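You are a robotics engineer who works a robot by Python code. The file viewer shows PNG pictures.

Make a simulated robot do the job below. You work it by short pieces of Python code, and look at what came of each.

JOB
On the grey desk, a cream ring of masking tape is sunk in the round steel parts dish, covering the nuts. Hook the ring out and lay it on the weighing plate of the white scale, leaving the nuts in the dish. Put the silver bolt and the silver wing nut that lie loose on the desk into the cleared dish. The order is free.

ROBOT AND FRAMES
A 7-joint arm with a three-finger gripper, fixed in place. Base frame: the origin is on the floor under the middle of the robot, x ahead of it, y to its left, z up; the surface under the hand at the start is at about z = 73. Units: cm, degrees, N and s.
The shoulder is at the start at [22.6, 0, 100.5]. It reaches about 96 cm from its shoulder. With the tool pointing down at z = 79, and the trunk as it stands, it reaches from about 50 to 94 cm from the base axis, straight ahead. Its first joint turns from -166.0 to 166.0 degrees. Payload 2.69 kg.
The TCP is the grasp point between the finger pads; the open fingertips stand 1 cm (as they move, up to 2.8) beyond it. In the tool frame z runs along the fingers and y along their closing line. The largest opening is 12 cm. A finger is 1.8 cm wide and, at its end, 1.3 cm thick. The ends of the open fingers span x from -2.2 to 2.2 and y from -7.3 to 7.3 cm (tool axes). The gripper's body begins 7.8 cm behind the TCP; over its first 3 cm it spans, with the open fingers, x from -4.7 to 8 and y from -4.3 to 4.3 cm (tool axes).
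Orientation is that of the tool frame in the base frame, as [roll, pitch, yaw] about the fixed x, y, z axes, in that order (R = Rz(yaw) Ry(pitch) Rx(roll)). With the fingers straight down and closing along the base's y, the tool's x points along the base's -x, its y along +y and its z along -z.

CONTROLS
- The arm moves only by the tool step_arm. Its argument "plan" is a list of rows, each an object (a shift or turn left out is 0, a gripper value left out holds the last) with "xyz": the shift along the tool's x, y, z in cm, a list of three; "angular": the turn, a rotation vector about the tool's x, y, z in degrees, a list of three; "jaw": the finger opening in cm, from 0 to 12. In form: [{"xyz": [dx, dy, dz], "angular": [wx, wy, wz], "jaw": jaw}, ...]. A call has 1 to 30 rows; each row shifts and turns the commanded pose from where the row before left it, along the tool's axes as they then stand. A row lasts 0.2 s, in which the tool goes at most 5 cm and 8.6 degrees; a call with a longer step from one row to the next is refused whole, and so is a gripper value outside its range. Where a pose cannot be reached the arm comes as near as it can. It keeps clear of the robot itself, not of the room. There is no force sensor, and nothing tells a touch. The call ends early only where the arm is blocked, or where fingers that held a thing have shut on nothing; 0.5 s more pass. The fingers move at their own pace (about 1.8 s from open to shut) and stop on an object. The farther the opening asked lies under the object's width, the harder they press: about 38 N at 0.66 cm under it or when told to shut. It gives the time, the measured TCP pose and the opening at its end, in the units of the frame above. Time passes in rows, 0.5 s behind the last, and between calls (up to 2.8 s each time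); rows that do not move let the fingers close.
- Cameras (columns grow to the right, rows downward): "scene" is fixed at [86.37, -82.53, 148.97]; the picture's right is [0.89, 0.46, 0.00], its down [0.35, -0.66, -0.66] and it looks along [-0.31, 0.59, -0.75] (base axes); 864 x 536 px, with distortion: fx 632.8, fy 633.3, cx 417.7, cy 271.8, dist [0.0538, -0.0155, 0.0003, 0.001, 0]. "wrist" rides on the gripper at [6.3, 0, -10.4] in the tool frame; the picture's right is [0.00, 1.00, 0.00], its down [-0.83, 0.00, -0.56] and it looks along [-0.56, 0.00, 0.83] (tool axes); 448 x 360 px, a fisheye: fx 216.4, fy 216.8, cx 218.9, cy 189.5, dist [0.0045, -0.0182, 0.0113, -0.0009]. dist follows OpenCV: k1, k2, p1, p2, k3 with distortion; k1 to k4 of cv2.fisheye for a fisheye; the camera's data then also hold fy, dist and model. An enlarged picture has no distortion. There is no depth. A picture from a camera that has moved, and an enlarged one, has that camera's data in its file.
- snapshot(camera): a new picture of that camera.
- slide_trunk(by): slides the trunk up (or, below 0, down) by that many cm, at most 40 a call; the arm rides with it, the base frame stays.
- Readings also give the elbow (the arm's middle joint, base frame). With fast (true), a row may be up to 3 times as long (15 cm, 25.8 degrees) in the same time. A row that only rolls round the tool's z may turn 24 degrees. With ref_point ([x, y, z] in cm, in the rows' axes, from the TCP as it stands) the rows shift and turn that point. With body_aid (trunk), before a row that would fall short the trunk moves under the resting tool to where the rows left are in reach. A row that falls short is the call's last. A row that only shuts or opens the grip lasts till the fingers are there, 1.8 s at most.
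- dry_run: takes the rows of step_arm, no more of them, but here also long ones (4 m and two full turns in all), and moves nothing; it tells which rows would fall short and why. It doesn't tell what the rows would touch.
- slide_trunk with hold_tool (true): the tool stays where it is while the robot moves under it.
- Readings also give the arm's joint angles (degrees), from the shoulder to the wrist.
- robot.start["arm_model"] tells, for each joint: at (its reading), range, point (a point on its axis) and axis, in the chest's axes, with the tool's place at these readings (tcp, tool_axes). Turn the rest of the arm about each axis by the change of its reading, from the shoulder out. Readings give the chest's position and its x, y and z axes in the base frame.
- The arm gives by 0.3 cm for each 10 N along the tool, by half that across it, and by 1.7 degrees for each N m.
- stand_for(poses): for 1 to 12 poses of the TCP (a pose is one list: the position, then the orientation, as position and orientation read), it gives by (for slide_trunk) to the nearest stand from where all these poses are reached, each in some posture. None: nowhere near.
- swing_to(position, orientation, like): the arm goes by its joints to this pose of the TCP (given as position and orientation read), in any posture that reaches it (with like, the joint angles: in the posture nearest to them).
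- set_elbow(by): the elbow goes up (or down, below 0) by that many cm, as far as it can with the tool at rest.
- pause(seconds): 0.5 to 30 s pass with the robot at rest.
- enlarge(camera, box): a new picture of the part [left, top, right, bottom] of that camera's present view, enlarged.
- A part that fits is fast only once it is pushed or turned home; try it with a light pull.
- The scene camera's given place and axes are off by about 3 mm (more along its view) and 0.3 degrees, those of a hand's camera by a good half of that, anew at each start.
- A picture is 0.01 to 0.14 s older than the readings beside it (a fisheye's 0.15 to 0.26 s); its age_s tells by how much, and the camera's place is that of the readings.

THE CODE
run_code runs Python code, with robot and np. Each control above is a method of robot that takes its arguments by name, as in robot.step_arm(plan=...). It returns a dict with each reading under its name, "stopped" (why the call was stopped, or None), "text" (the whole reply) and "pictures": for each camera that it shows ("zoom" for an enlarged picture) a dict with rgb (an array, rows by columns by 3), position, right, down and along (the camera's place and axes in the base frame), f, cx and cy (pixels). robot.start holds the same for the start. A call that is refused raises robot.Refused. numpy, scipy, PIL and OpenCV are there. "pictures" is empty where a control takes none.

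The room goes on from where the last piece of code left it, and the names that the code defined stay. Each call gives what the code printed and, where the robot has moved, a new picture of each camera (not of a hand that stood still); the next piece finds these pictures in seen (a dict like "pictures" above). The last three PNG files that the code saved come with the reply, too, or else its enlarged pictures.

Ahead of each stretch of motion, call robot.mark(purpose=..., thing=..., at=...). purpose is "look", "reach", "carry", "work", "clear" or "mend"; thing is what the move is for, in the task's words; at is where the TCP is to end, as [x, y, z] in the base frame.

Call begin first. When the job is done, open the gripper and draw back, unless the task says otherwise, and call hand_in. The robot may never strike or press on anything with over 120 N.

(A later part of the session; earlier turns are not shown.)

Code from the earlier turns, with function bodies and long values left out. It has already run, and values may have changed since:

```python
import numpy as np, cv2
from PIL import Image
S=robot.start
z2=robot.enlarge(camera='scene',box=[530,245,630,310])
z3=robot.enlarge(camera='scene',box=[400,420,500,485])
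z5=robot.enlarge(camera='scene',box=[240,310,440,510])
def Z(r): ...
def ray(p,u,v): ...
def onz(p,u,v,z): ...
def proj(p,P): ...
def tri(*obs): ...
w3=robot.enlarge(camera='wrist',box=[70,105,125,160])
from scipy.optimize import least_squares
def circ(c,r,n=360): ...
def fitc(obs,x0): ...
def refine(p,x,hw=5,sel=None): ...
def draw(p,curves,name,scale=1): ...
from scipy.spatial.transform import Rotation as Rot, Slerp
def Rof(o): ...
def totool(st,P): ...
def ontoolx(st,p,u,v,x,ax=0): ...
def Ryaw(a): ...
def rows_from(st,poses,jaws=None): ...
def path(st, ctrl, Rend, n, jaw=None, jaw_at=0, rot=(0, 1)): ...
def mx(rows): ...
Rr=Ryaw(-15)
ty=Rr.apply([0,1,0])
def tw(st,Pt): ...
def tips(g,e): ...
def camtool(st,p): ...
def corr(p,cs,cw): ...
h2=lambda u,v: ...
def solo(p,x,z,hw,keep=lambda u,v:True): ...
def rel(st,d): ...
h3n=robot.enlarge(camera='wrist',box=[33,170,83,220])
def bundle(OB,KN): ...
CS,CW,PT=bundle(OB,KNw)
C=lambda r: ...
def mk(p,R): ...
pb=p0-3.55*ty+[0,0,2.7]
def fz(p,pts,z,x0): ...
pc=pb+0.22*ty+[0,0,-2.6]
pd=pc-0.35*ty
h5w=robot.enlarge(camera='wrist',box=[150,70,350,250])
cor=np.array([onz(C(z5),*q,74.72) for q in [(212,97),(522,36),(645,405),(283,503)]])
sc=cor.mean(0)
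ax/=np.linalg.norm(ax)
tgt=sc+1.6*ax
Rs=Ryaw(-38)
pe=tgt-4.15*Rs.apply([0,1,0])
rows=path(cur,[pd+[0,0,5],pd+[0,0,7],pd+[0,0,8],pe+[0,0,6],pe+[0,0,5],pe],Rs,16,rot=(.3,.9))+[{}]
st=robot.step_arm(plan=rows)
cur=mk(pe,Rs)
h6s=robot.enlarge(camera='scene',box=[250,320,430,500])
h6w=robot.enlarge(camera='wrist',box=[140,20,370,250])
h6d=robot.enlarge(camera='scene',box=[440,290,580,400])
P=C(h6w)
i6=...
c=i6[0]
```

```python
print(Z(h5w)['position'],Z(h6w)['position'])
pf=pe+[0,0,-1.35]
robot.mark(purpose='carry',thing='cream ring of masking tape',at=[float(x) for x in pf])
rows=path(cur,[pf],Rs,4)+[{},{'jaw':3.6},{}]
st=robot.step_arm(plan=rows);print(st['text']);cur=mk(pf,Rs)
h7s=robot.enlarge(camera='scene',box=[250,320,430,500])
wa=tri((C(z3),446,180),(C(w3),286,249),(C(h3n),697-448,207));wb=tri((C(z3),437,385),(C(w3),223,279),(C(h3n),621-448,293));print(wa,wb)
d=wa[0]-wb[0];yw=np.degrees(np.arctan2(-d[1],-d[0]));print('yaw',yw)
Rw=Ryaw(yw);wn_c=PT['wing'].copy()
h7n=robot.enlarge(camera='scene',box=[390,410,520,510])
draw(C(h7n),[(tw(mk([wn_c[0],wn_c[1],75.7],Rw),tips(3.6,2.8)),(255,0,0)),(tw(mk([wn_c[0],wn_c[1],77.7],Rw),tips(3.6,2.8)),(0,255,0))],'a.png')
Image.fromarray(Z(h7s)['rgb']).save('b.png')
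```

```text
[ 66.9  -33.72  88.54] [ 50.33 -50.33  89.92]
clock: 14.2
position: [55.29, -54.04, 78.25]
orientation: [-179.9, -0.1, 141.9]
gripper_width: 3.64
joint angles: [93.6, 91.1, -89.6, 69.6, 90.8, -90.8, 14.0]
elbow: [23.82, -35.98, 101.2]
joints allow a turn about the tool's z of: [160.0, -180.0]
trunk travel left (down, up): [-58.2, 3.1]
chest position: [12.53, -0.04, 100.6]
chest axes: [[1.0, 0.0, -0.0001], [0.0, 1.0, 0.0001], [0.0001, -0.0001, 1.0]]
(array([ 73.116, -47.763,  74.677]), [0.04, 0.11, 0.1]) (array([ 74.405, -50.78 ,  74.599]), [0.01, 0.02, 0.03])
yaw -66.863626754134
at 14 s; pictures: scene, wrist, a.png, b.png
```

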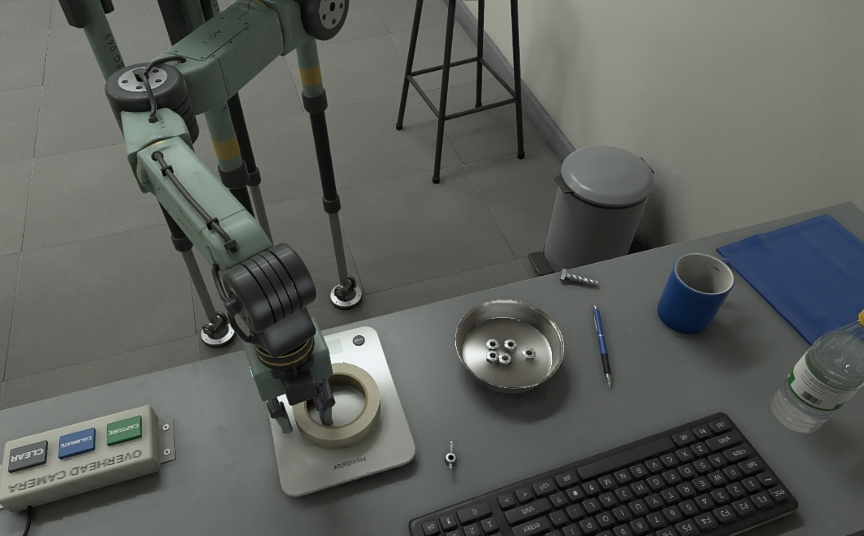

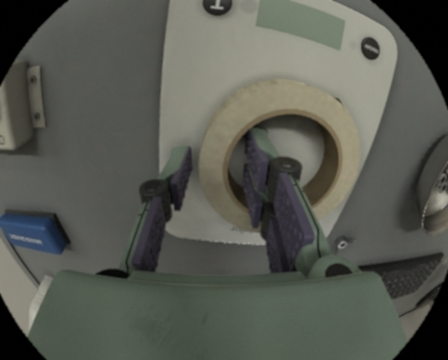

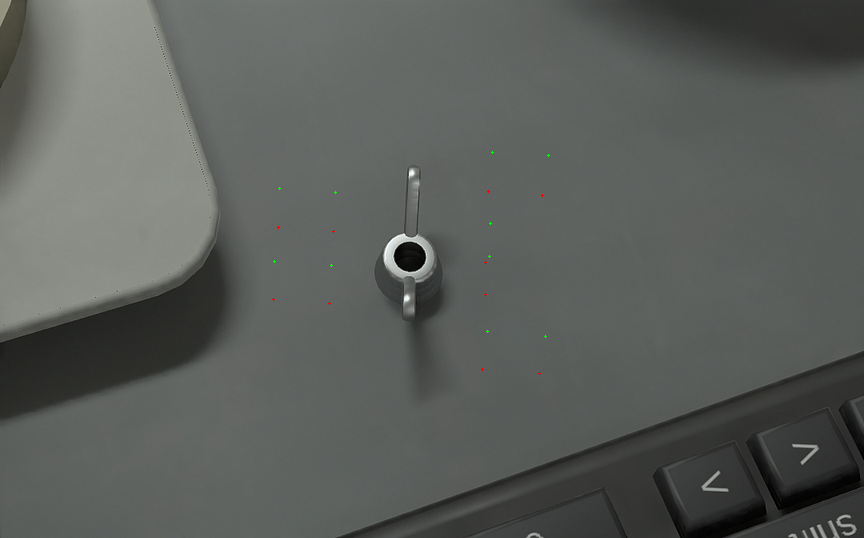

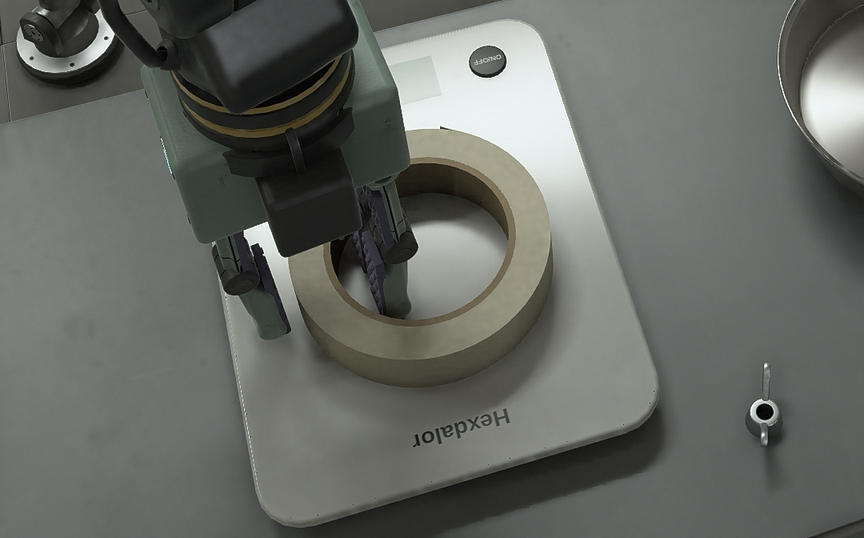

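```python
pg=np.array([wn_c[0],wn_c[1],78.3])
robot.mark(purpose='reach',thing='silver wing nut',at=[float(pg[0]),float(pg[1]),75.6])
rows=path(cur,[pf+[0,0,4],pf+[0,0,6],pf+[0,0,7],pg+[0,0,7],pg+[0,0,5],pg],Rw,14,rot=(.27,.9))+[{}]
print(mx(rows));print(np.cumsum([r.get('xyz',[0,0,0]) for r in rows],0))
st=robot.step_arm(plan=rows);print(st['text']);cur=mk(pg,Rw);print(cur)
h8s=robot.enlarge(camera='scene',box=[400,410,510,500])
h8w=robot.enlarge(camera='wrist',box=[165,90,275,200])
Image.fromarray(cv2.resize(Z(h8w)['rgb'],None,fx=2,fy=2,interpolation=cv2.INTER_CUBIC)).save('a.png')
Image.fromarray(Z(h8s)['rgb']).save('b.png')
```

```text
(np.float64(2.8432179400608733), np.float64(4.863490352296184))
[[-0.     0.    -0.39 ]
 [-0.003  0.004 -1.481]
 [-0.088  0.114 -3.148]
 [-0.787  1.026 -4.886]
 [-2.201  2.87  -5.749]
 [-3.791  5.057 -6.082]
 [-5.338  7.443 -6.114]
 [-6.703  9.927 -5.897]
 [-7.794 12.376 -5.406]
 [-8.558 14.577 -4.534]
 [-8.957 16.097 -3.115]
 [-9.053 16.582 -1.529]
 [-9.061 16.632 -0.44 ]
 [-9.061 16.633 -0.05 ]
 [-9.061 16.633 -0.05 ]]
clock: 17.6
position: [73.83, -49.35, 78.06]
orientation: [-179.9, 0.0, 113.2]
gripper_width: 3.64
joint angles: [59.7, 91.0, -90.3, 31.7, 90.8, -90.8, 38.8]
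elbow: [43.86, -29.36, 101.39]
joints allow a turn about the tool's z of: [130.0, -210.0]
trunk travel left (down, up): [-58.2, 3.1]
chest position: [12.64, -0.06, 100.6]
chest axes: [[1.0, 0.0, -0.0002], [0.0, 1.0, 0.0], [0.0002, 0.0, 1.0]]
{'position': [73.78609654540396, -49.33687314926964, 78.3], 'orientation': [np.float64(180.0), np.float64(0.0), np.float64(113.136373245866)]}
at 18 s; pictures: scene, wrist, a.png, b.png
```

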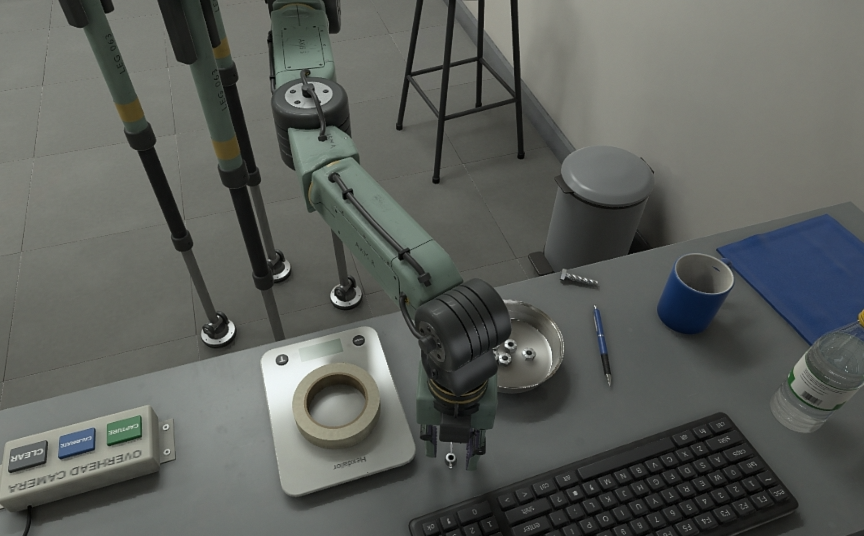

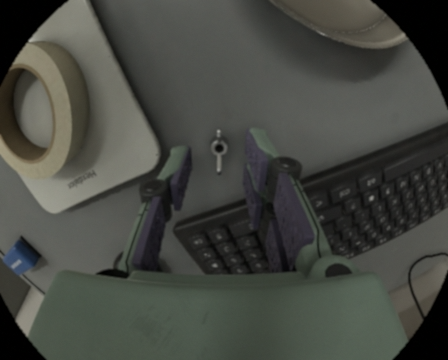

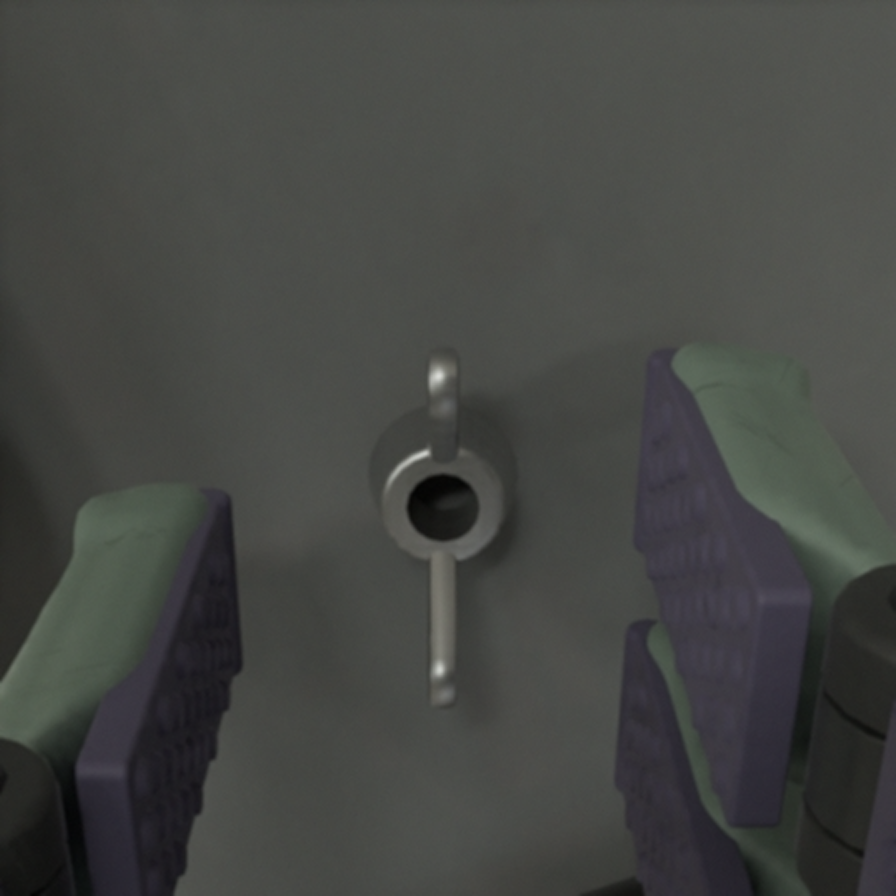

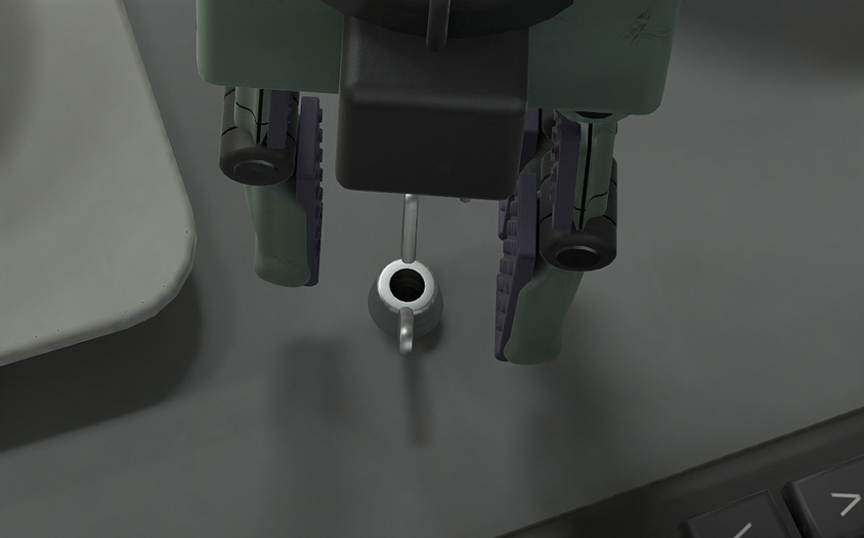

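```python
P=C(h8w);Q=C(h8s);print(Z(h8w)['position'])
for n,a,b in (('hole',(407,285),(443,508)),('base',(406,307),(443,474)),('f-2.2',(495,358),(614,784)),('th-.9',(318,284),(243,668))):
    X,e=tri((Q,*a),(P,*h2(*b)));print(n,X,e,totool(cur,X))
print(fitc([(C(z3),[(385,338),(490,340),(400,372),(470,377)]),(P,[h2(*q) for q in [(369,474),(517,474),(395,421),(490,421)]]),(C(h3n),[(778-448,208),(715-448,162),(760-448,176)])],[73.8,-49.3,72.7,.8]))
```

```text
[ 71.44 -43.51  88.57]
hole [ 73.906 -49.275  73.701] [0.13, 0.13] [0.01  0.134 4.599]
base [ 73.925 -49.301  72.722] [0.12, 0.12] [-0.021  0.142  5.578]
f-2.2 [ 76.404 -50.619  75.401] [0.09, 0.09] [-2.207  1.904  2.899]
th-.9 [ 72.546 -50.865  75.385] [0.1, 0.1] [-0.918 -1.741  2.915]
(array([ 73.889, -49.319,  72.857,   0.795]), np.float64(0.10115928717952544))
at 18 s; pictures: none, as the robot has not moved
```

```python
ph=pg+0.05*Rw.apply([0,1,0])+[0,0,-2.5]
robot.mark(purpose='reach',thing='silver wing nut',at=[float(x) for x in ph])
rows=path(cur,[ph],Rw,4)+[{'jaw':0.8},{},{}]
st=robot.step_arm(plan=rows);print(st['text']);cur=mk(ph,Rw);print(cur)
h9s=robot.enlarge(camera='scene',box=[400,410,510,500])
h9w=robot.enlarge(camera='wrist',box=[165,90,275,200])
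D=C(h6d)
nuts=np.array([onz(D,u,v,75.0) for u,v in [(347,264),(436,265),(525,306),(408,332),(348,319)]]);print(nuts)
print(fz(D,[(164,240),(405,45),(695,280),(440,481)],76.95,[74,-31,7]),fz(D,[(200,290),(400,134),(638,320),(260,178),(560,186),(612,420)],74.3,[74,-31,7]))
```

```text
clock: 20.2
position: [73.84, -49.35, 75.88]
orientation: [-179.9, 0.0, 113.2]
gripper_width: 1.14
joint angles: [59.7, 89.0, -90.2, 31.7, 89.6, -89.1, 38.8]
elbow: [43.86, -29.27, 99.93]
joints allow a turn about the tool's z of: [130.0, -210.0]
trunk travel left (down, up): [-58.2, 3.1]
chest position: [12.62, -0.06, 100.61]
chest axes: [[1.0, 0.0, 0.0], [0.0, 1.0, 0.0], [0.0, 0.0, 1.0]]
{'position': [73.83207515757792, -49.31722710074692, 75.8], 'orientation': [np.float64(180.0), np.float64(0.0), np.float64(113.136373245866)]}
[[ 71.924 -31.849  75.   ]
 [ 74.223 -30.691  75.   ]
 [ 77.02  -30.839  75.   ]
 [ 74.386 -33.212  75.   ]
 [ 72.698 -33.593  75.   ]]
[ 74.165 -31.71    7.476] [ 74.223 -31.828   6.324]
at 20 s; pictures: scene, wrist, 060_zoom.png, 061_zoom.png
```

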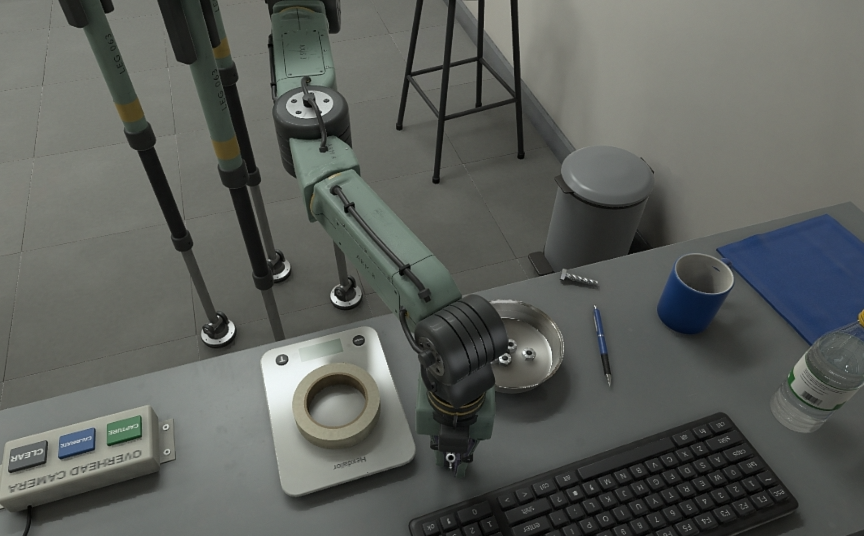

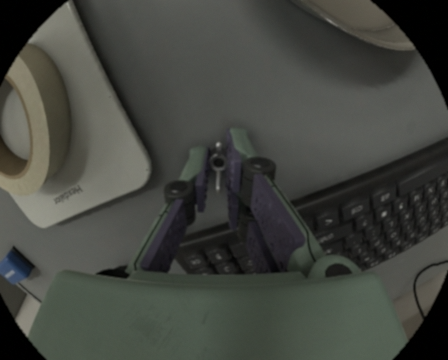

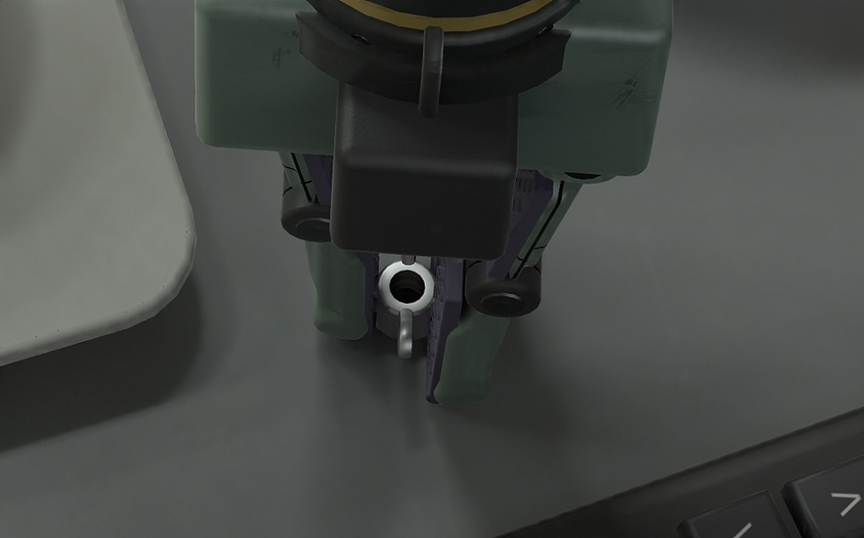

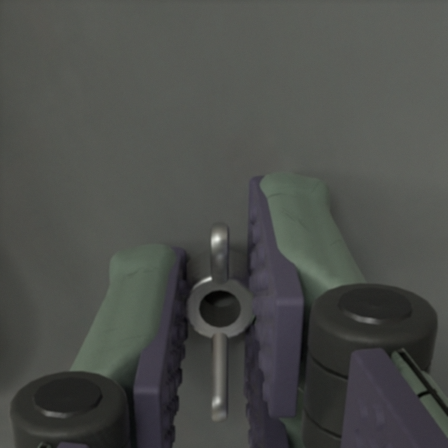

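```python
dc=np.array([74.2,-31.78])
def clear(c,yaw,rects,obs):
    R=Ryaw(yaw).as_matrix()[:2,:2];m=9
    for x0,x1,y0,y1 in rects:
        for q in ((x0,y0),(x0,y1),(x1,y0),(x1,y1)): m=min(m,6.5-np.linalg.norm(c+R@q-dc))
        for o,r in obs:
            t=R.T@(o-c);m=min(m,np.hypot(max(x0-t[0],0,t[0]-x1),max(y0-t[1],0,t[1]-y1))-r)
    return m
def frects(g): return [(-2.2,2.2,.5,g/2+1.3),(-.9,.9,-g/2-1.3,-.5)]
obs=[(n[:2],.95) for n in nuts]
from scipy.optimize import minimize
for yaw in (-100,-85,-67,-50,-35,-20,0,20,40):
    out=[]
    for c0 in ((76.8,-34.5),(73,-28),(70,-31),(74,-36)):
        s=minimize(lambda c:-clear(c,yaw,frects(2.1)+[(-1.8,1.8,-.2,.2),(-.8,.8,-.8,.8)],obs),c0,method='Nelder-Mead',options={'initial_simplex':np.array(c0)+np.array([[0,0],[.5,0],[0,.5]])});out.append((s.x.round(1).tolist(),round(-s.fun,2)))
    print('wing',yaw,out)
for yaw in (-30,-15,0,10,20,30,45):
    c0=(73,-28)
    s=minimize(lambda c:-clear(c,yaw,frects(2.0)+[(-2.5,2.5,-.5,.5),(2.5,3.2,-1,1)],obs),c0,method='Nelder-Mead',options={'initial_simplex':np.array(c0)+np.array([[0,0],[.5,0],[0,.5]])});print('bolt',yaw,s.x,-s.fun)
```

```text
wing -100 [([77.8, -32.8], np.float64(-0.07)), ([73.5, -27.4], np.float64(0.0)), ([70.0, -31.0], np.float64(-0.95)), ([74.1, -35.7], np.float64(-0.25))]
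wing -85 [([75.8, -34.9], np.float64(-0.05)), ([72.4, -27.7], np.float64(0.0)), ([70.0, -31.0], np.float64(-0.95)), ([73.2, -36.3], np.float64(-0.18))]
wing -67 [([76.3, -34.6], np.float64(0.05)), ([73.4, -28.2], np.float64(-0.09)), ([70.0, -31.0], np.float64(-0.95)), ([74.6, -36.4], np.float64(-0.15))]
wing -50 [([76.4, -35.2], np.float64(0.03)), ([73.9, -28.5], np.float64(0.02)), ([70.8, -29.3], np.float64(0.09)), ([75.9, -36.0], np.float64(-0.07))]
wing -35 [([76.9, -34.9], np.float64(0.1)), ([73.4, -28.6], np.float64(0.04)), ([71.0, -29.7], np.float64(0.08)), ([74.0, -36.3], np.float64(-0.53))]
wing -20 [([77.4, -34.7], np.float64(0.19)), ([73.0, -28.7], np.float64(-0.01)), ([70.6, -30.3], np.float64(-0.09)), ([74.6, -36.3], np.float64(-0.5))]
wing 0 [([77.6, -34.2], np.float64(0.07)), ([72.5, -28.7], np.float64(-0.16)), ([70.4, -31.0], np.float64(-0.3)), ([74.2, -36.4], np.float64(-0.51))]
wing 20 [([75.7, -35.9], np.float64(-0.31)), ([72.8, -28.0], np.float64(-0.27)), ([70.3, -31.7], np.float64(-0.42)), ([75.7, -35.9], np.float64(-0.31))]
wing 40 [([77.0, -35.1], np.float64(-0.21)), ([71.7, -28.8], np.float64(-0.17)), ([70.5, -31.0], np.float64(-0.95)), ([77.0, -35.1], np.float64(-0.21))]
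bolt -30 [ 73.355 -28.545] -0.025765388133896394
bolt -15 [ 72.84  -28.739] -0.008862088599838946
bolt 0 [ 72.499 -28.725] -0.12569430611487153
bolt 10 [ 73.492 -27.767] -0.24378213491788991
bolt 20 [ 72.816 -27.977] -0.218040250608716
bolt 30 [ 72.198 -28.312] -0.17730911096515278
bolt 45 [ 74.427 -28.387] -0.07665395879710768
at 20 s; pictures: none, as the robot has not moved
```

```python
Rp=Ryaw(-22);pi_=np.array([77.35,-34.7,78.5]);print(clear(pi_[:2],-22,frects(2.1),obs))
robot.mark(purpose='carry',thing='silver wing nut',at=[77.35,-34.7,77.4])
rows=path(cur,[ph+[0,0,5],ph+[0,0,8],pi_+[0,0,6],pi_+[0,0,5],pi_+[0,0,3],pi_],Rp,14,rot=(.12,.88))+[{}]
print(mx(rows))
def world(st,rows):
    p=np.array(st['position'],float);R=Rof(st['orientation']);o=[]
    for r in rows:
        p=p+R.apply(r.get('xyz',[0,0,0]));R=R*Rot.from_rotvec(r.get('angular',[0,0,0]),degrees=True);o.append(p)
    return np.array(o)
W=world(cur,rows);print(W)
rad=np.linalg.norm(W[:,:2]-dc,axis=1);assert np.all(W[(rad>5)&(rad<11),2]>81)
st=robot.step_arm(plan=rows);print(st['text']);cur=mk(pi_,Rp);print(cur)
has=robot.enlarge(camera='scene',box=[440,300,580,410])
haw=robot.enlarge(camera='wrist',box=[140,60,300,220])
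Image.fromarray(cv2.resize(Z(haw)['rgb'],None,fx=2,fy=2,interpolation=cv2.INTER_CUBIC)).save('a.png')
Image.fromarray(Z(has)['rgb']).save('b.png')
```

```text
0.1561078936130611
(np.float64(2.41197010773432), np.float64(6.25026915074525))
[[ 73.832 -49.317  76.131]
 [ 73.837 -49.295  77.056]
 [ 73.886 -49.095  78.46 ]
 [ 74.074 -48.312  80.076]
 [ 74.45  -46.75   81.435]
 [ 74.944 -44.698  82.373]
 [ 75.491 -42.423  82.957]
 [ 76.052 -40.093  83.229]
 [ 76.593 -37.847  83.164]
 [ 77.065 -35.884  82.576]
 [ 77.314 -34.849  81.167]
 [ 77.349 -34.706  79.756]
 [ 77.35  -34.7    78.831]
 [ 77.35  -34.7    78.5  ]
 [ 77.35  -34.7    78.5  ]]
clock: 23.3
position: [77.34, -34.71, 78.39]
orientation: [179.9, 0.0, 157.7]
gripper_width: 1.14
joint angles: [64.4, 91.1, -89.3, 64.0, 90.7, -91.1, 21.9]
elbow: [41.44, -30.93, 101.32]
joints allow a turn about the tool's z of: [150.0, -190.0]
trunk travel left (down, up): [-58.2, 3.1]
chest position: [12.67, 0.07, 100.48]
chest axes: [[1.0, 0.0, -0.0001], [0.0, 1.0, 0.0001], [0.0001, -0.0001, 1.0]]
{'position': [77.35, -34.7, 78.5], 'orientation': [np.float64(180.0), np.float64(0.0), np.float64(158.0)]}
at 23 s; pictures: scene, wrist, a.png, b.png
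```

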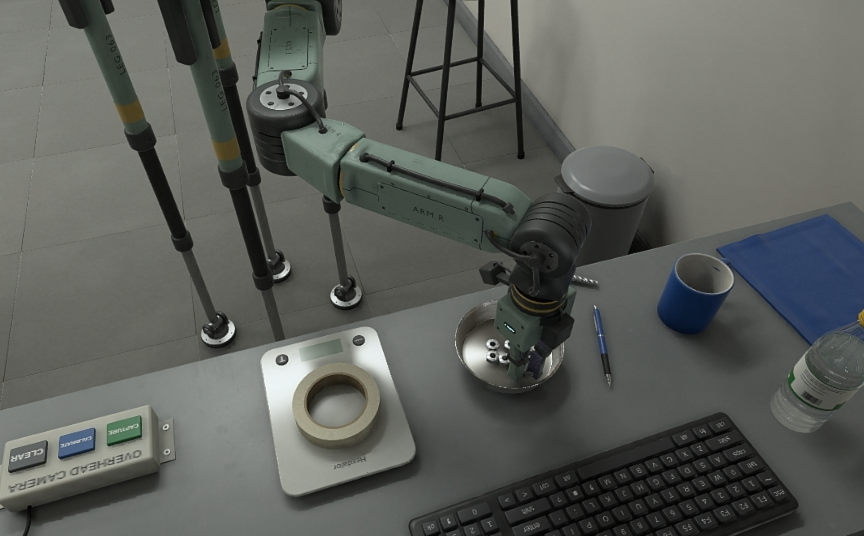

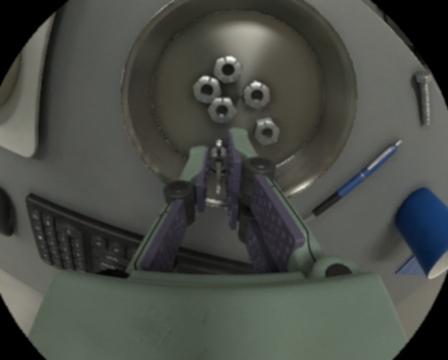

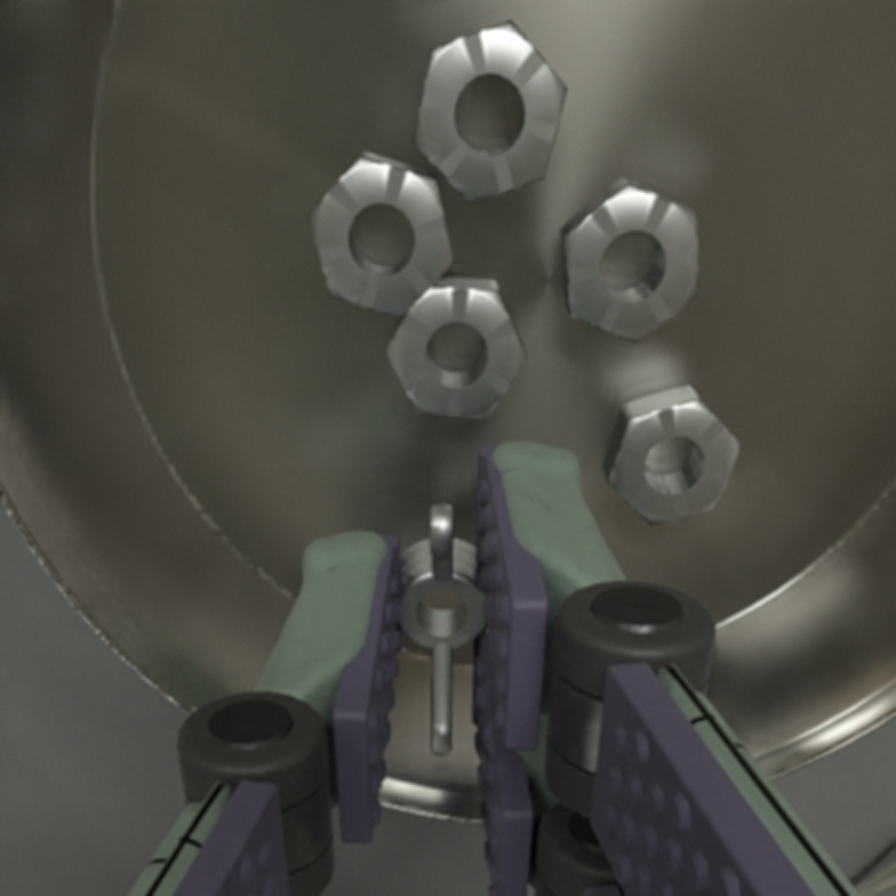

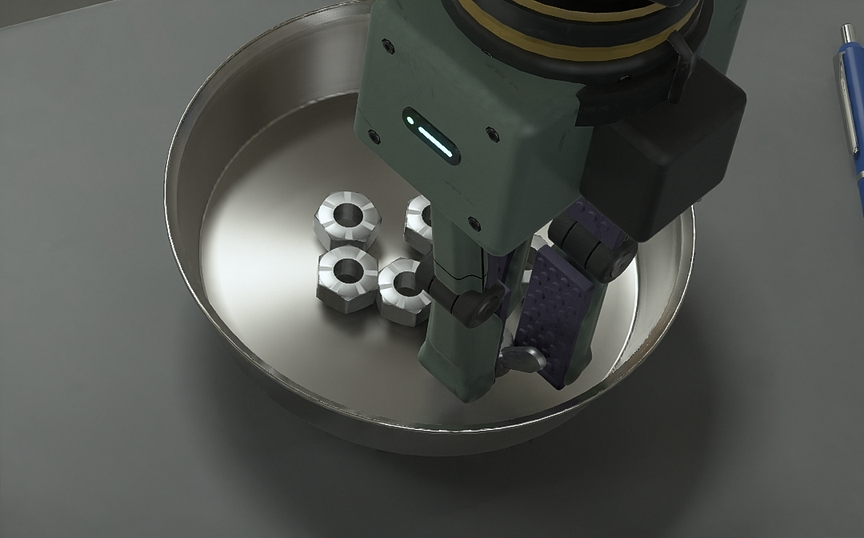

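```python
P=C(haw);Q=C(has);print(Z(haw)['position'],Z(h9w)['position'])
for a,b in zip([(347,264),(436,265),(525,306),(408,332),(348,319)],[(489,114),(632,267),(673,466),(457,354),(381,239)]):
    X,e=tri((D,*a),(P,*h2(*b)));print(X,e,totool(cur,X))
fl=fitc([(D,[(200,290),(400,134),(638,320),(260,178),(560,186),(612,420)]),(P,[h2(*q) for q in [(93,200),(117,5),(140,410),(260,570),(720,628),(880,498),(440,657)]])],[74,-31,74.3,6.3]);print(fl,totool(cur,fl[0][:3]))
print(ontoolx(cur,P,*h2(480,451),2.2),ontoolx(cur,Q,560,389,-2.2))
bt,bh=PT['bolttip'],PT['bolthead'];print(np.degrees(np.arctan2(*(bt-bh)[[1,0]])),np.linalg.norm(bt-bh))
```

```text
[ 71.41 -32.37  88.81] [ 71.44 -43.6   86.33]
[ 71.952 -31.881  75.057] [0.02, 0.02] [6.061 0.592 3.443]
[ 74.225 -30.757  75.081] [0.01, 0.01] [4.374 2.485 3.419]
[ 76.994 -30.911  75.045] [0.05, 0.05] [1.75  3.38  3.455]
[ 74.385 -33.232  75.025] [0.01, 0.01] [3.299 0.25  3.475]
[ 72.711 -33.615  75.037] [0.01, 0.01] [ 4.708 -0.732  3.463]
(array([ 74.133, -31.634,  73.93 ,   6.35 ]), np.float64(0.060999768940141835)) [4.131 1.637 4.57 ]
[2.2   0.558 2.816] [-2.2    0.407  2.524]
10.183468913318913 5.310172304209945
at 23 s; pictures: none, as the robot has not moved
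```

```python
pj=pi_+[0,0,-1.12]
robot.mark(purpose='carry',thing='silver wing nut',at=[float(x) for x in pj])
rows=path(cur,[pj],Rp,3)+[{},{'jaw':2.15},{}]
st=robot.step_arm(plan=rows);print(st['text']);cur=mk(pj,Rp)
hbs=robot.enlarge(camera='scene',box=[440,300,580,410])
hbw=robot.enlarge(camera='wrist',box=[140,60,300,220])
Sc=C(S['pictures']['scene']);Sw=C(S['pictures']['wrist'])
print('mug top',tri((Sc,704,275),(Sw,252,228)))
print('edge',onz(C(z2),0,287,72.8),onz(C(z2),864,73,72.8))
```

```text
clock: 24.8
position: [77.42, -34.63, 77.43]
orientation: [180.0, 0.0, 157.7]
gripper_width: 2.18
joint angles: [64.3, 90.2, -89.5, 64.0, 90.0, -90.5, 21.9]
elbow: [41.15, -30.94, 100.48]
joints allow a turn about the tool's z of: [150.0, -190.0]
trunk travel left (down, up): [-58.2, 3.1]
chest position: [12.64, 0.08, 100.49]
chest axes: [[1.0, 0.0, 0.0003], [0.0, 1.0, 0.0], [-0.0003, 0.0, 1.0]]
mug top (array([ 94.728, -12.358,  82.191]), [0.06, 0.06])
edge [ 71.536 -16.376  72.8  ] [84.751 -3.158 72.8  ]
at 25 s; pictures: scene, wrist, 068_zoom.png, 069_zoom.png
```

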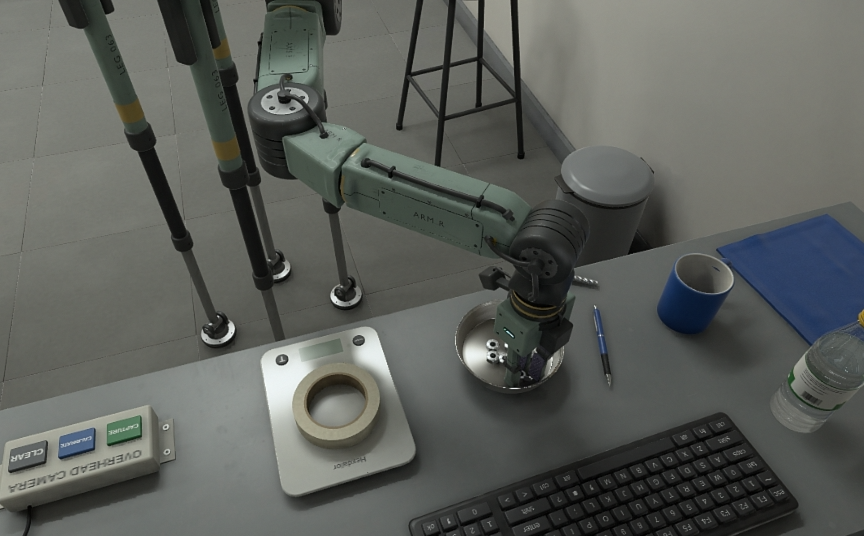

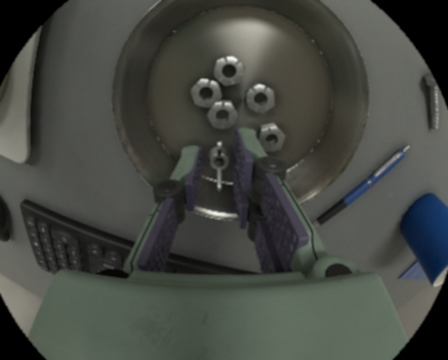

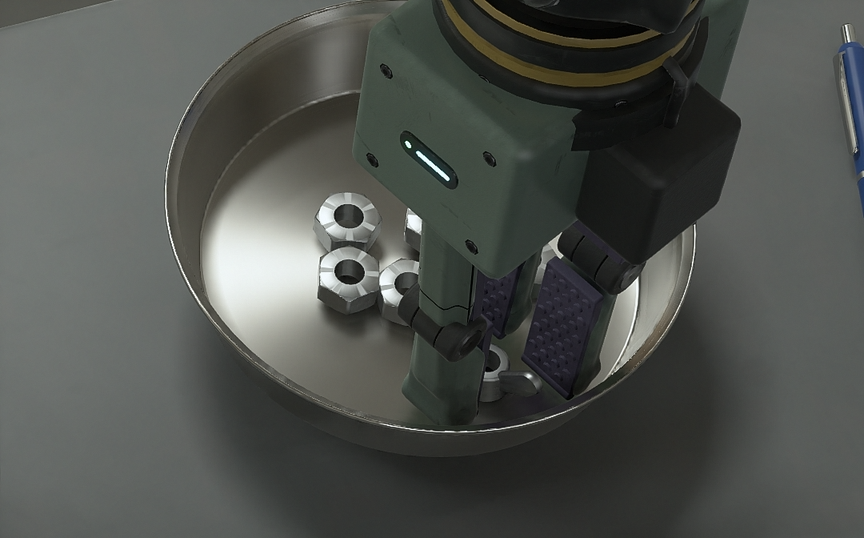

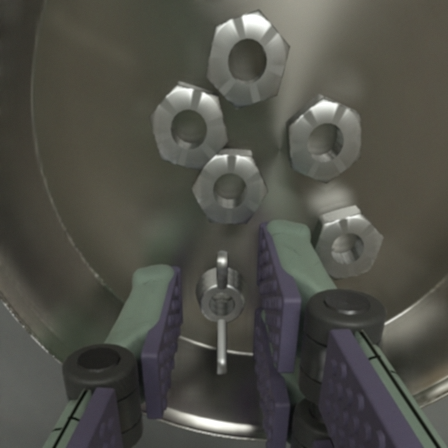

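```python
ub=(bt-bh);ub[2]=0;ub/=np.linalg.norm(ub);Rb=Ryaw(10.2);pk=bh+2.95*ub;pk[2]=78.3
robot.mark(purpose='reach',thing='silver bolt',at=[float(pk[0]),float(pk[1]),75.8])
rows=path(cur,[pj+[0,0,4],pj+[0,0,6],pj+[0,0,7],pk+[0,0,6],pk+[0,0,4],pk],Rb,14,jaw=3.2,jaw_at=5,rot=(.27,.9))+[{}]
print(mx(rows));print(world(cur,rows))
st=robot.step_arm(plan=rows);print(st['text']);cur=mk(pk,Rb);print(cur)
hcs=robot.enlarge(camera='scene',box=[535,235,635,315])
hcw=robot.enlarge(camera='wrist',box=[165,90,275,200])
hcd=robot.enlarge(camera='scene',box=[440,290,580,400])
Image.fromarray(cv2.resize(Z(hcw)['rgb'],None,fx=2,fy=2,interpolation=cv2.INTER_CUBIC)).save('a.png')
Image.fromarray(Z(hcs)['rgb']).save('b.png');Image.fromarray(Z(hcd)['rgb']).save('c.png')
```

```text
(np.float64(3.02848574476866), np.float64(5.425665689136163))
[[ 77.35  -34.7    77.795]
 [ 77.351 -34.692  78.957]
 [ 77.369 -34.483  80.723]
 [ 77.498 -33.016  82.377]
 [ 77.719 -30.489  83.128]
 [ 77.972 -27.613  83.429]
 [ 78.236 -24.596  83.472]
 [ 78.5   -21.583  83.311]
 [ 78.752 -18.714  82.944]
 [ 78.977 -16.145  82.322]
 [ 79.155 -14.118  81.312]
 [ 79.242 -13.133  79.866]
 [ 79.253 -13.     78.715]
 [ 79.253 -12.997  78.3  ]
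 [ 79.253 -12.997  78.3  ]]
clock: 28.0
position: [79.14, -12.93, 78.25]
orientation: [-179.8, -0.3, -170.0]
gripper_width: 3.21
joint angles: [54.9, 91.7, -89.7, 84.2, 91.6, -90.8, 19.3]
elbow: [46.31, -27.51, 101.32]
joints allow a turn about the tool's z of: [150.0, -190.0]
trunk travel left (down, up): [-58.2, 3.1]
chest position: [12.71, -0.01, 100.33]
chest axes: [[1.0, 0.0, 0.0], [0.0, 1.0, 0.0], [0.0, 0.0, 1.0]]
{'position': [79.25347320891954, -12.9973953500817, 78.3], 'orientation': [np.float64(-180.0), np.float64(1.2722218725854067e-14), np.float64(-169.8)]}
at 28 s; pictures: scene, wrist, a.png, b.png, c.png
```

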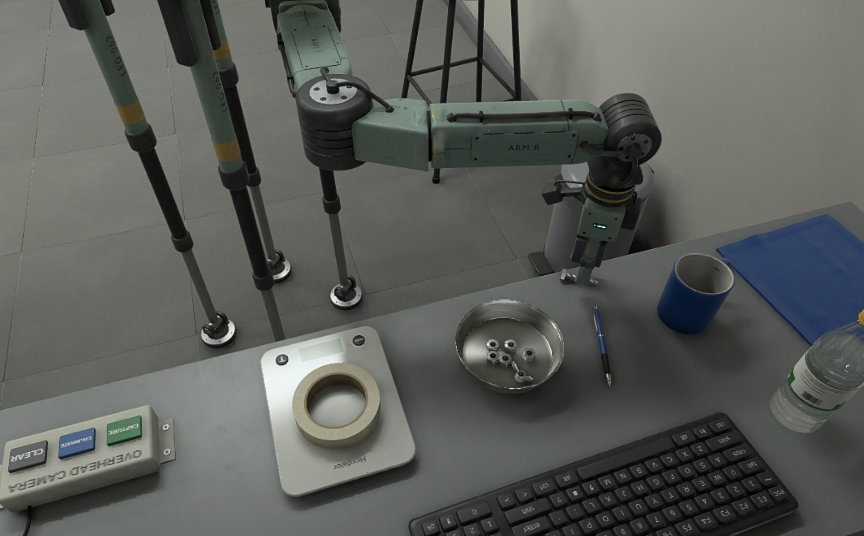

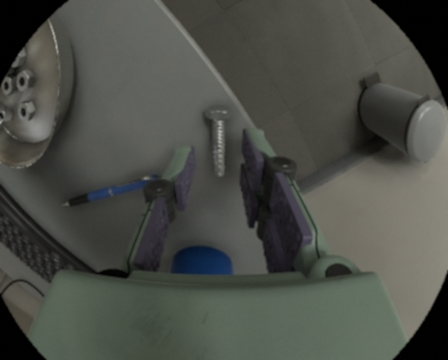

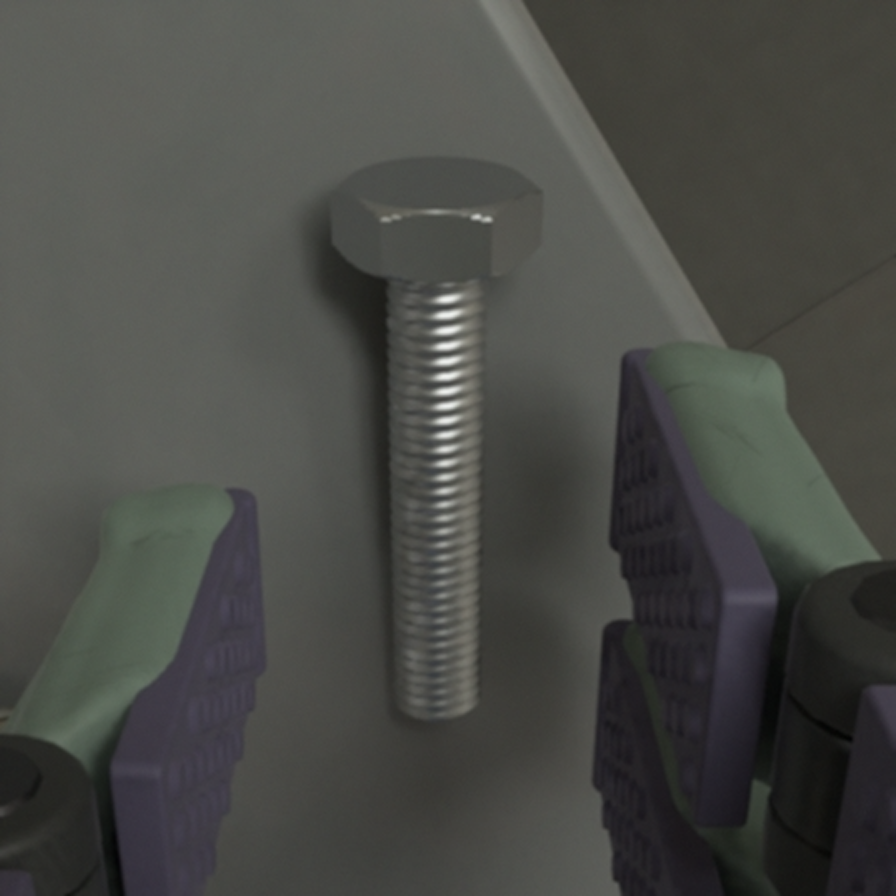

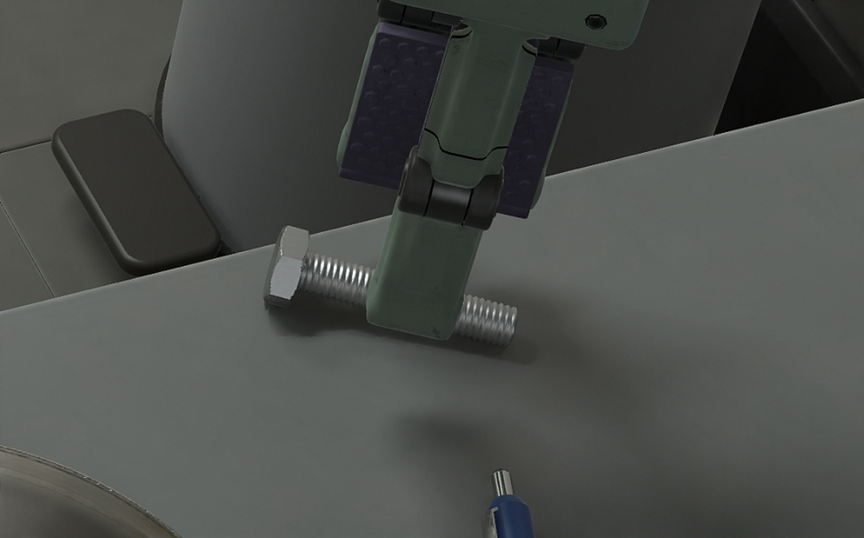

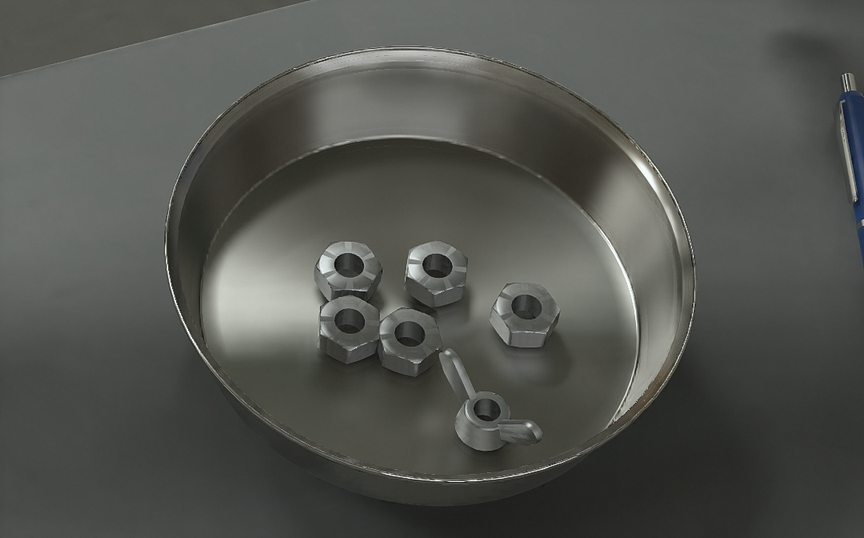

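```python
P=C(hcw);Q=C(hcs);print(Z(hcw)['position'])
for n,a,b in (('tip',(513,327),(438,698)),('head',(287,267),(437,220)),('f-2.2',(528,218),(592,784)),('f2.2',(338,177),(623,351))):
    X,e=tri((Q,*a),(P,*h2(*b)));print(n,X,e,totool(cur,X))
```

```text
[ 72.96 -14.06  88.76]
tip [ 81.566 -12.501  73.258] [0.02, 0.02] [-2.363  0.079  5.042]
head [ 76.343 -13.453  73.582] [0.04, 0.04] [2.945 0.067 4.718]
f-2.2 [ 81.049 -11.011  75.361] [0.06, 0.06] [-2.119  1.637  2.939]
f2.2 [ 76.722 -11.738  75.26 ] [0.05, 0.05] [2.269 1.688 3.04 ]
at 28 s; pictures: none, as the robot has not moved
```

```python
pl=pk+[0,0,-2.45]
robot.mark(purpose='reach',thing='silver bolt',at=[float(x) for x in pl])
rows=path(cur,[pl],Rb,4)+[{'jaw':0.3},{},{}]
st=robot.step_arm(plan=rows);print(st['text']);cur=mk(pl,Rb)
hds=robot.enlarge(camera='scene',box=[535,235,635,315])
hdw=robot.enlarge(camera='wrist',box=[165,90,275,200])
for yaw in (-40,-30,-25,-20,-15,-10,-5):
    c0=(73,-28.4)
    s=minimize(lambda c:-clear(c,yaw,frects(1.7)+[(-2.4,2.6,-.5,.5),(2.6,3.3,-.8,.8)],obs),c0,method='Nelder-Mead',options={'initial_simplex':np.array(c0)+np.array([[0,0],[.5,0],[0,.5]])});print('bolt',yaw,s.x,-s.fun)
```

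```text
clock: 30.3
position: [79.26, -13.14, 75.84]
orientation: [-179.8, -0.3, -170.0]
gripper_width: 0.98
joint angles: [54.8, 89.8, -91.6, 83.8, 89.9, -88.8, 19.1]
elbow: [46.36, -27.55, 100.4]
joints allow a turn about the tool's z of: [150.0, -190.0]
trunk travel left (down, up): [-58.2, 3.1]
chest position: [12.56, -0.06, 100.61]
chest axes: [[1.0, 0.0, 0.0], [0.0, 1.0, 0.0], [0.0, 0.0, 1.0]]
bolt -40 [ 73.743 -28.454] -0.044550307972612835
bolt -30 [ 73.348 -28.52 ] -0.007260044546536726
bolt -25 [ 73.152 -28.575] 0.015148872565189042
bolt -20 [ 72.957 -28.644] 0.0399307220957279
bolt -15 [ 72.766 -28.733] 0.06383352745512805
bolt -10 [ 72.631 -28.775] 0.05013101228364292
bolt -5 [ 72.52  -28.776] 0.013725306119894753
at 30 s; pictures: scene, wrist, 077_zoom.png, 078_zoom.png
```

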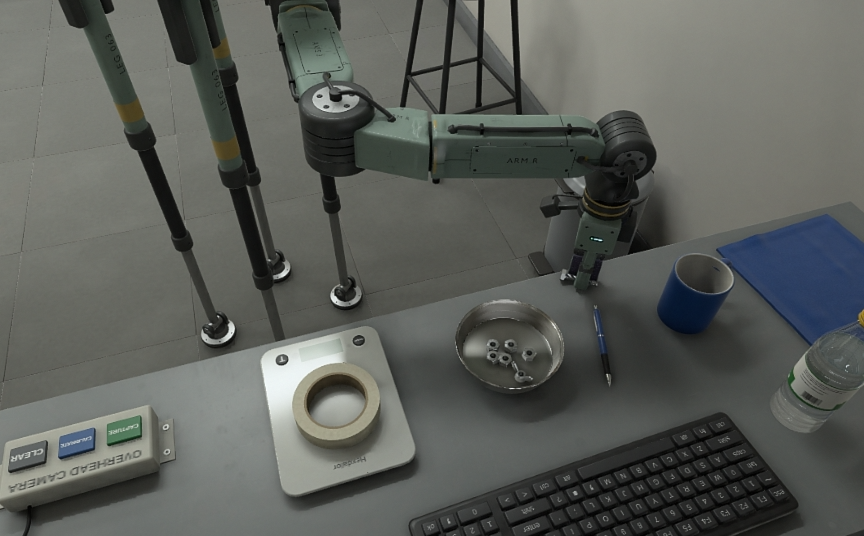

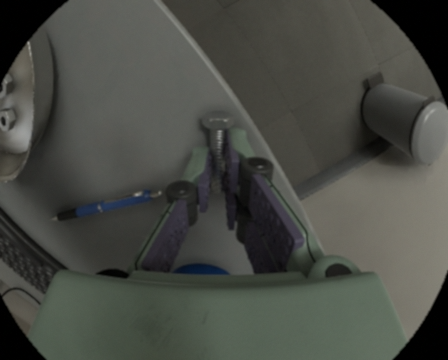

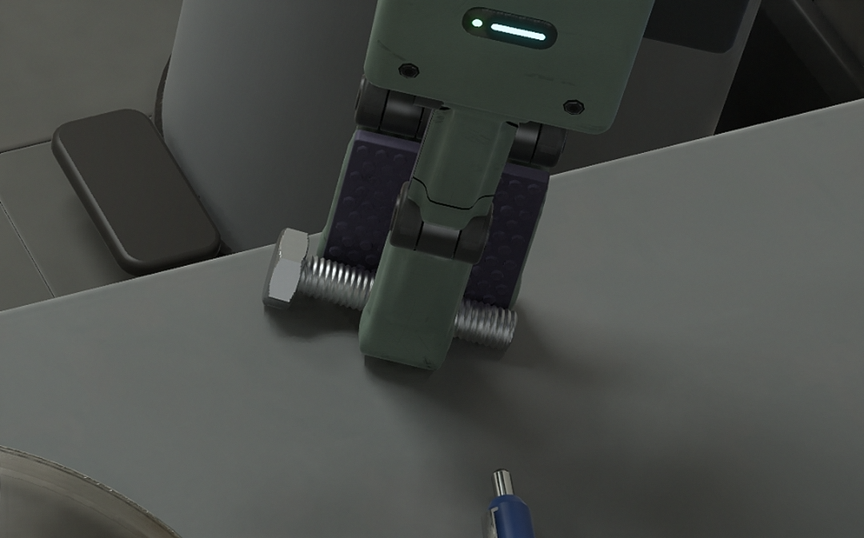

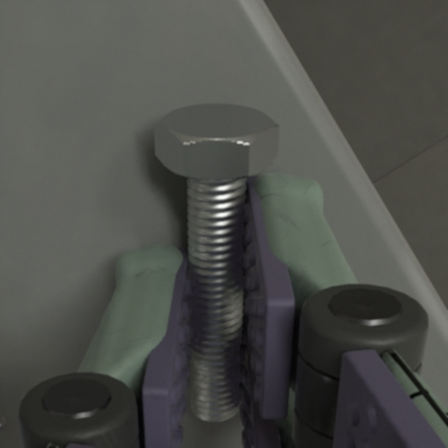

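```python
Rq=Ryaw(-15);pm=np.array([72.8,-28.7,77.42])
robot.mark(purpose='carry',thing='silver bolt',at=[float(x) for x in pm])
rows=path(cur,[pl+[0,0,5],pl+[0,0,8],pm+[0,0,8],pm+[0,0,6.5],pm+[0,0,4],pm],Rq,16,rot=(.12,.8))+[{}]
print(mx(rows));W=world(cur,rows);print(W)
rad=np.linalg.norm(W[:,:2]-dc,axis=1);assert np.all(W[(rad>4)&(rad<11.5),2]>81)
st=robot.step_arm(plan=rows);print(st['text']);cur=mk(pm,Rq)
hes=robot.enlarge(camera='scene',box=[440,290,580,400])
hew=robot.enlarge(camera='wrist',box=[130,70,290,230])
```

```text
(np.float64(2.4032097117546796), np.float64(3.4621804157973766))
[[ 79.253 -12.998  76.14 ]
 [ 79.247 -13.014  76.958]
 [ 79.186 -13.162  78.217]
 [ 78.941 -13.757  79.726]
 [ 78.423 -15.019  81.106]
 [ 77.7   -16.777  82.16 ]
 [ 76.863 -18.814  82.913]
 [ 75.968 -20.99   83.4  ]
 [ 75.059 -23.204  83.62 ]
 [ 74.176 -25.353  83.511]
 [ 73.389 -27.266  82.871]
 [ 72.919 -28.411  81.418]
 [ 72.812 -28.671  79.799]
 [ 72.8   -28.699  78.528]
 [ 72.8   -28.7    77.71 ]
 [ 72.8   -28.7    77.42 ]
 [ 72.8   -28.7    77.42 ]]
clock: 34.0
position: [72.92, -28.88, 77.38]
orientation: [-179.9, 0.1, 164.8]
gripper_width: 0.98
joint angles: [72.2, 90.7, -90.2, 84.7, 90.6, -89.8, 27.7]
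elbow: [36.79, -33.2, 101.08]
joints allow a turn about the tool's z of: [140.0, -200.0]
trunk travel left (down, up): [-58.2, 3.1]
chest position: [12.56, -0.06, 100.58]
chest axes: [[1.0, 0.0, 0.0], [0.0, 1.0, 0.0], [0.0, 0.0, 1.0]]
at 34 s; pictures: scene, wrist, 081_zoom.png, 082_zoom.png
```

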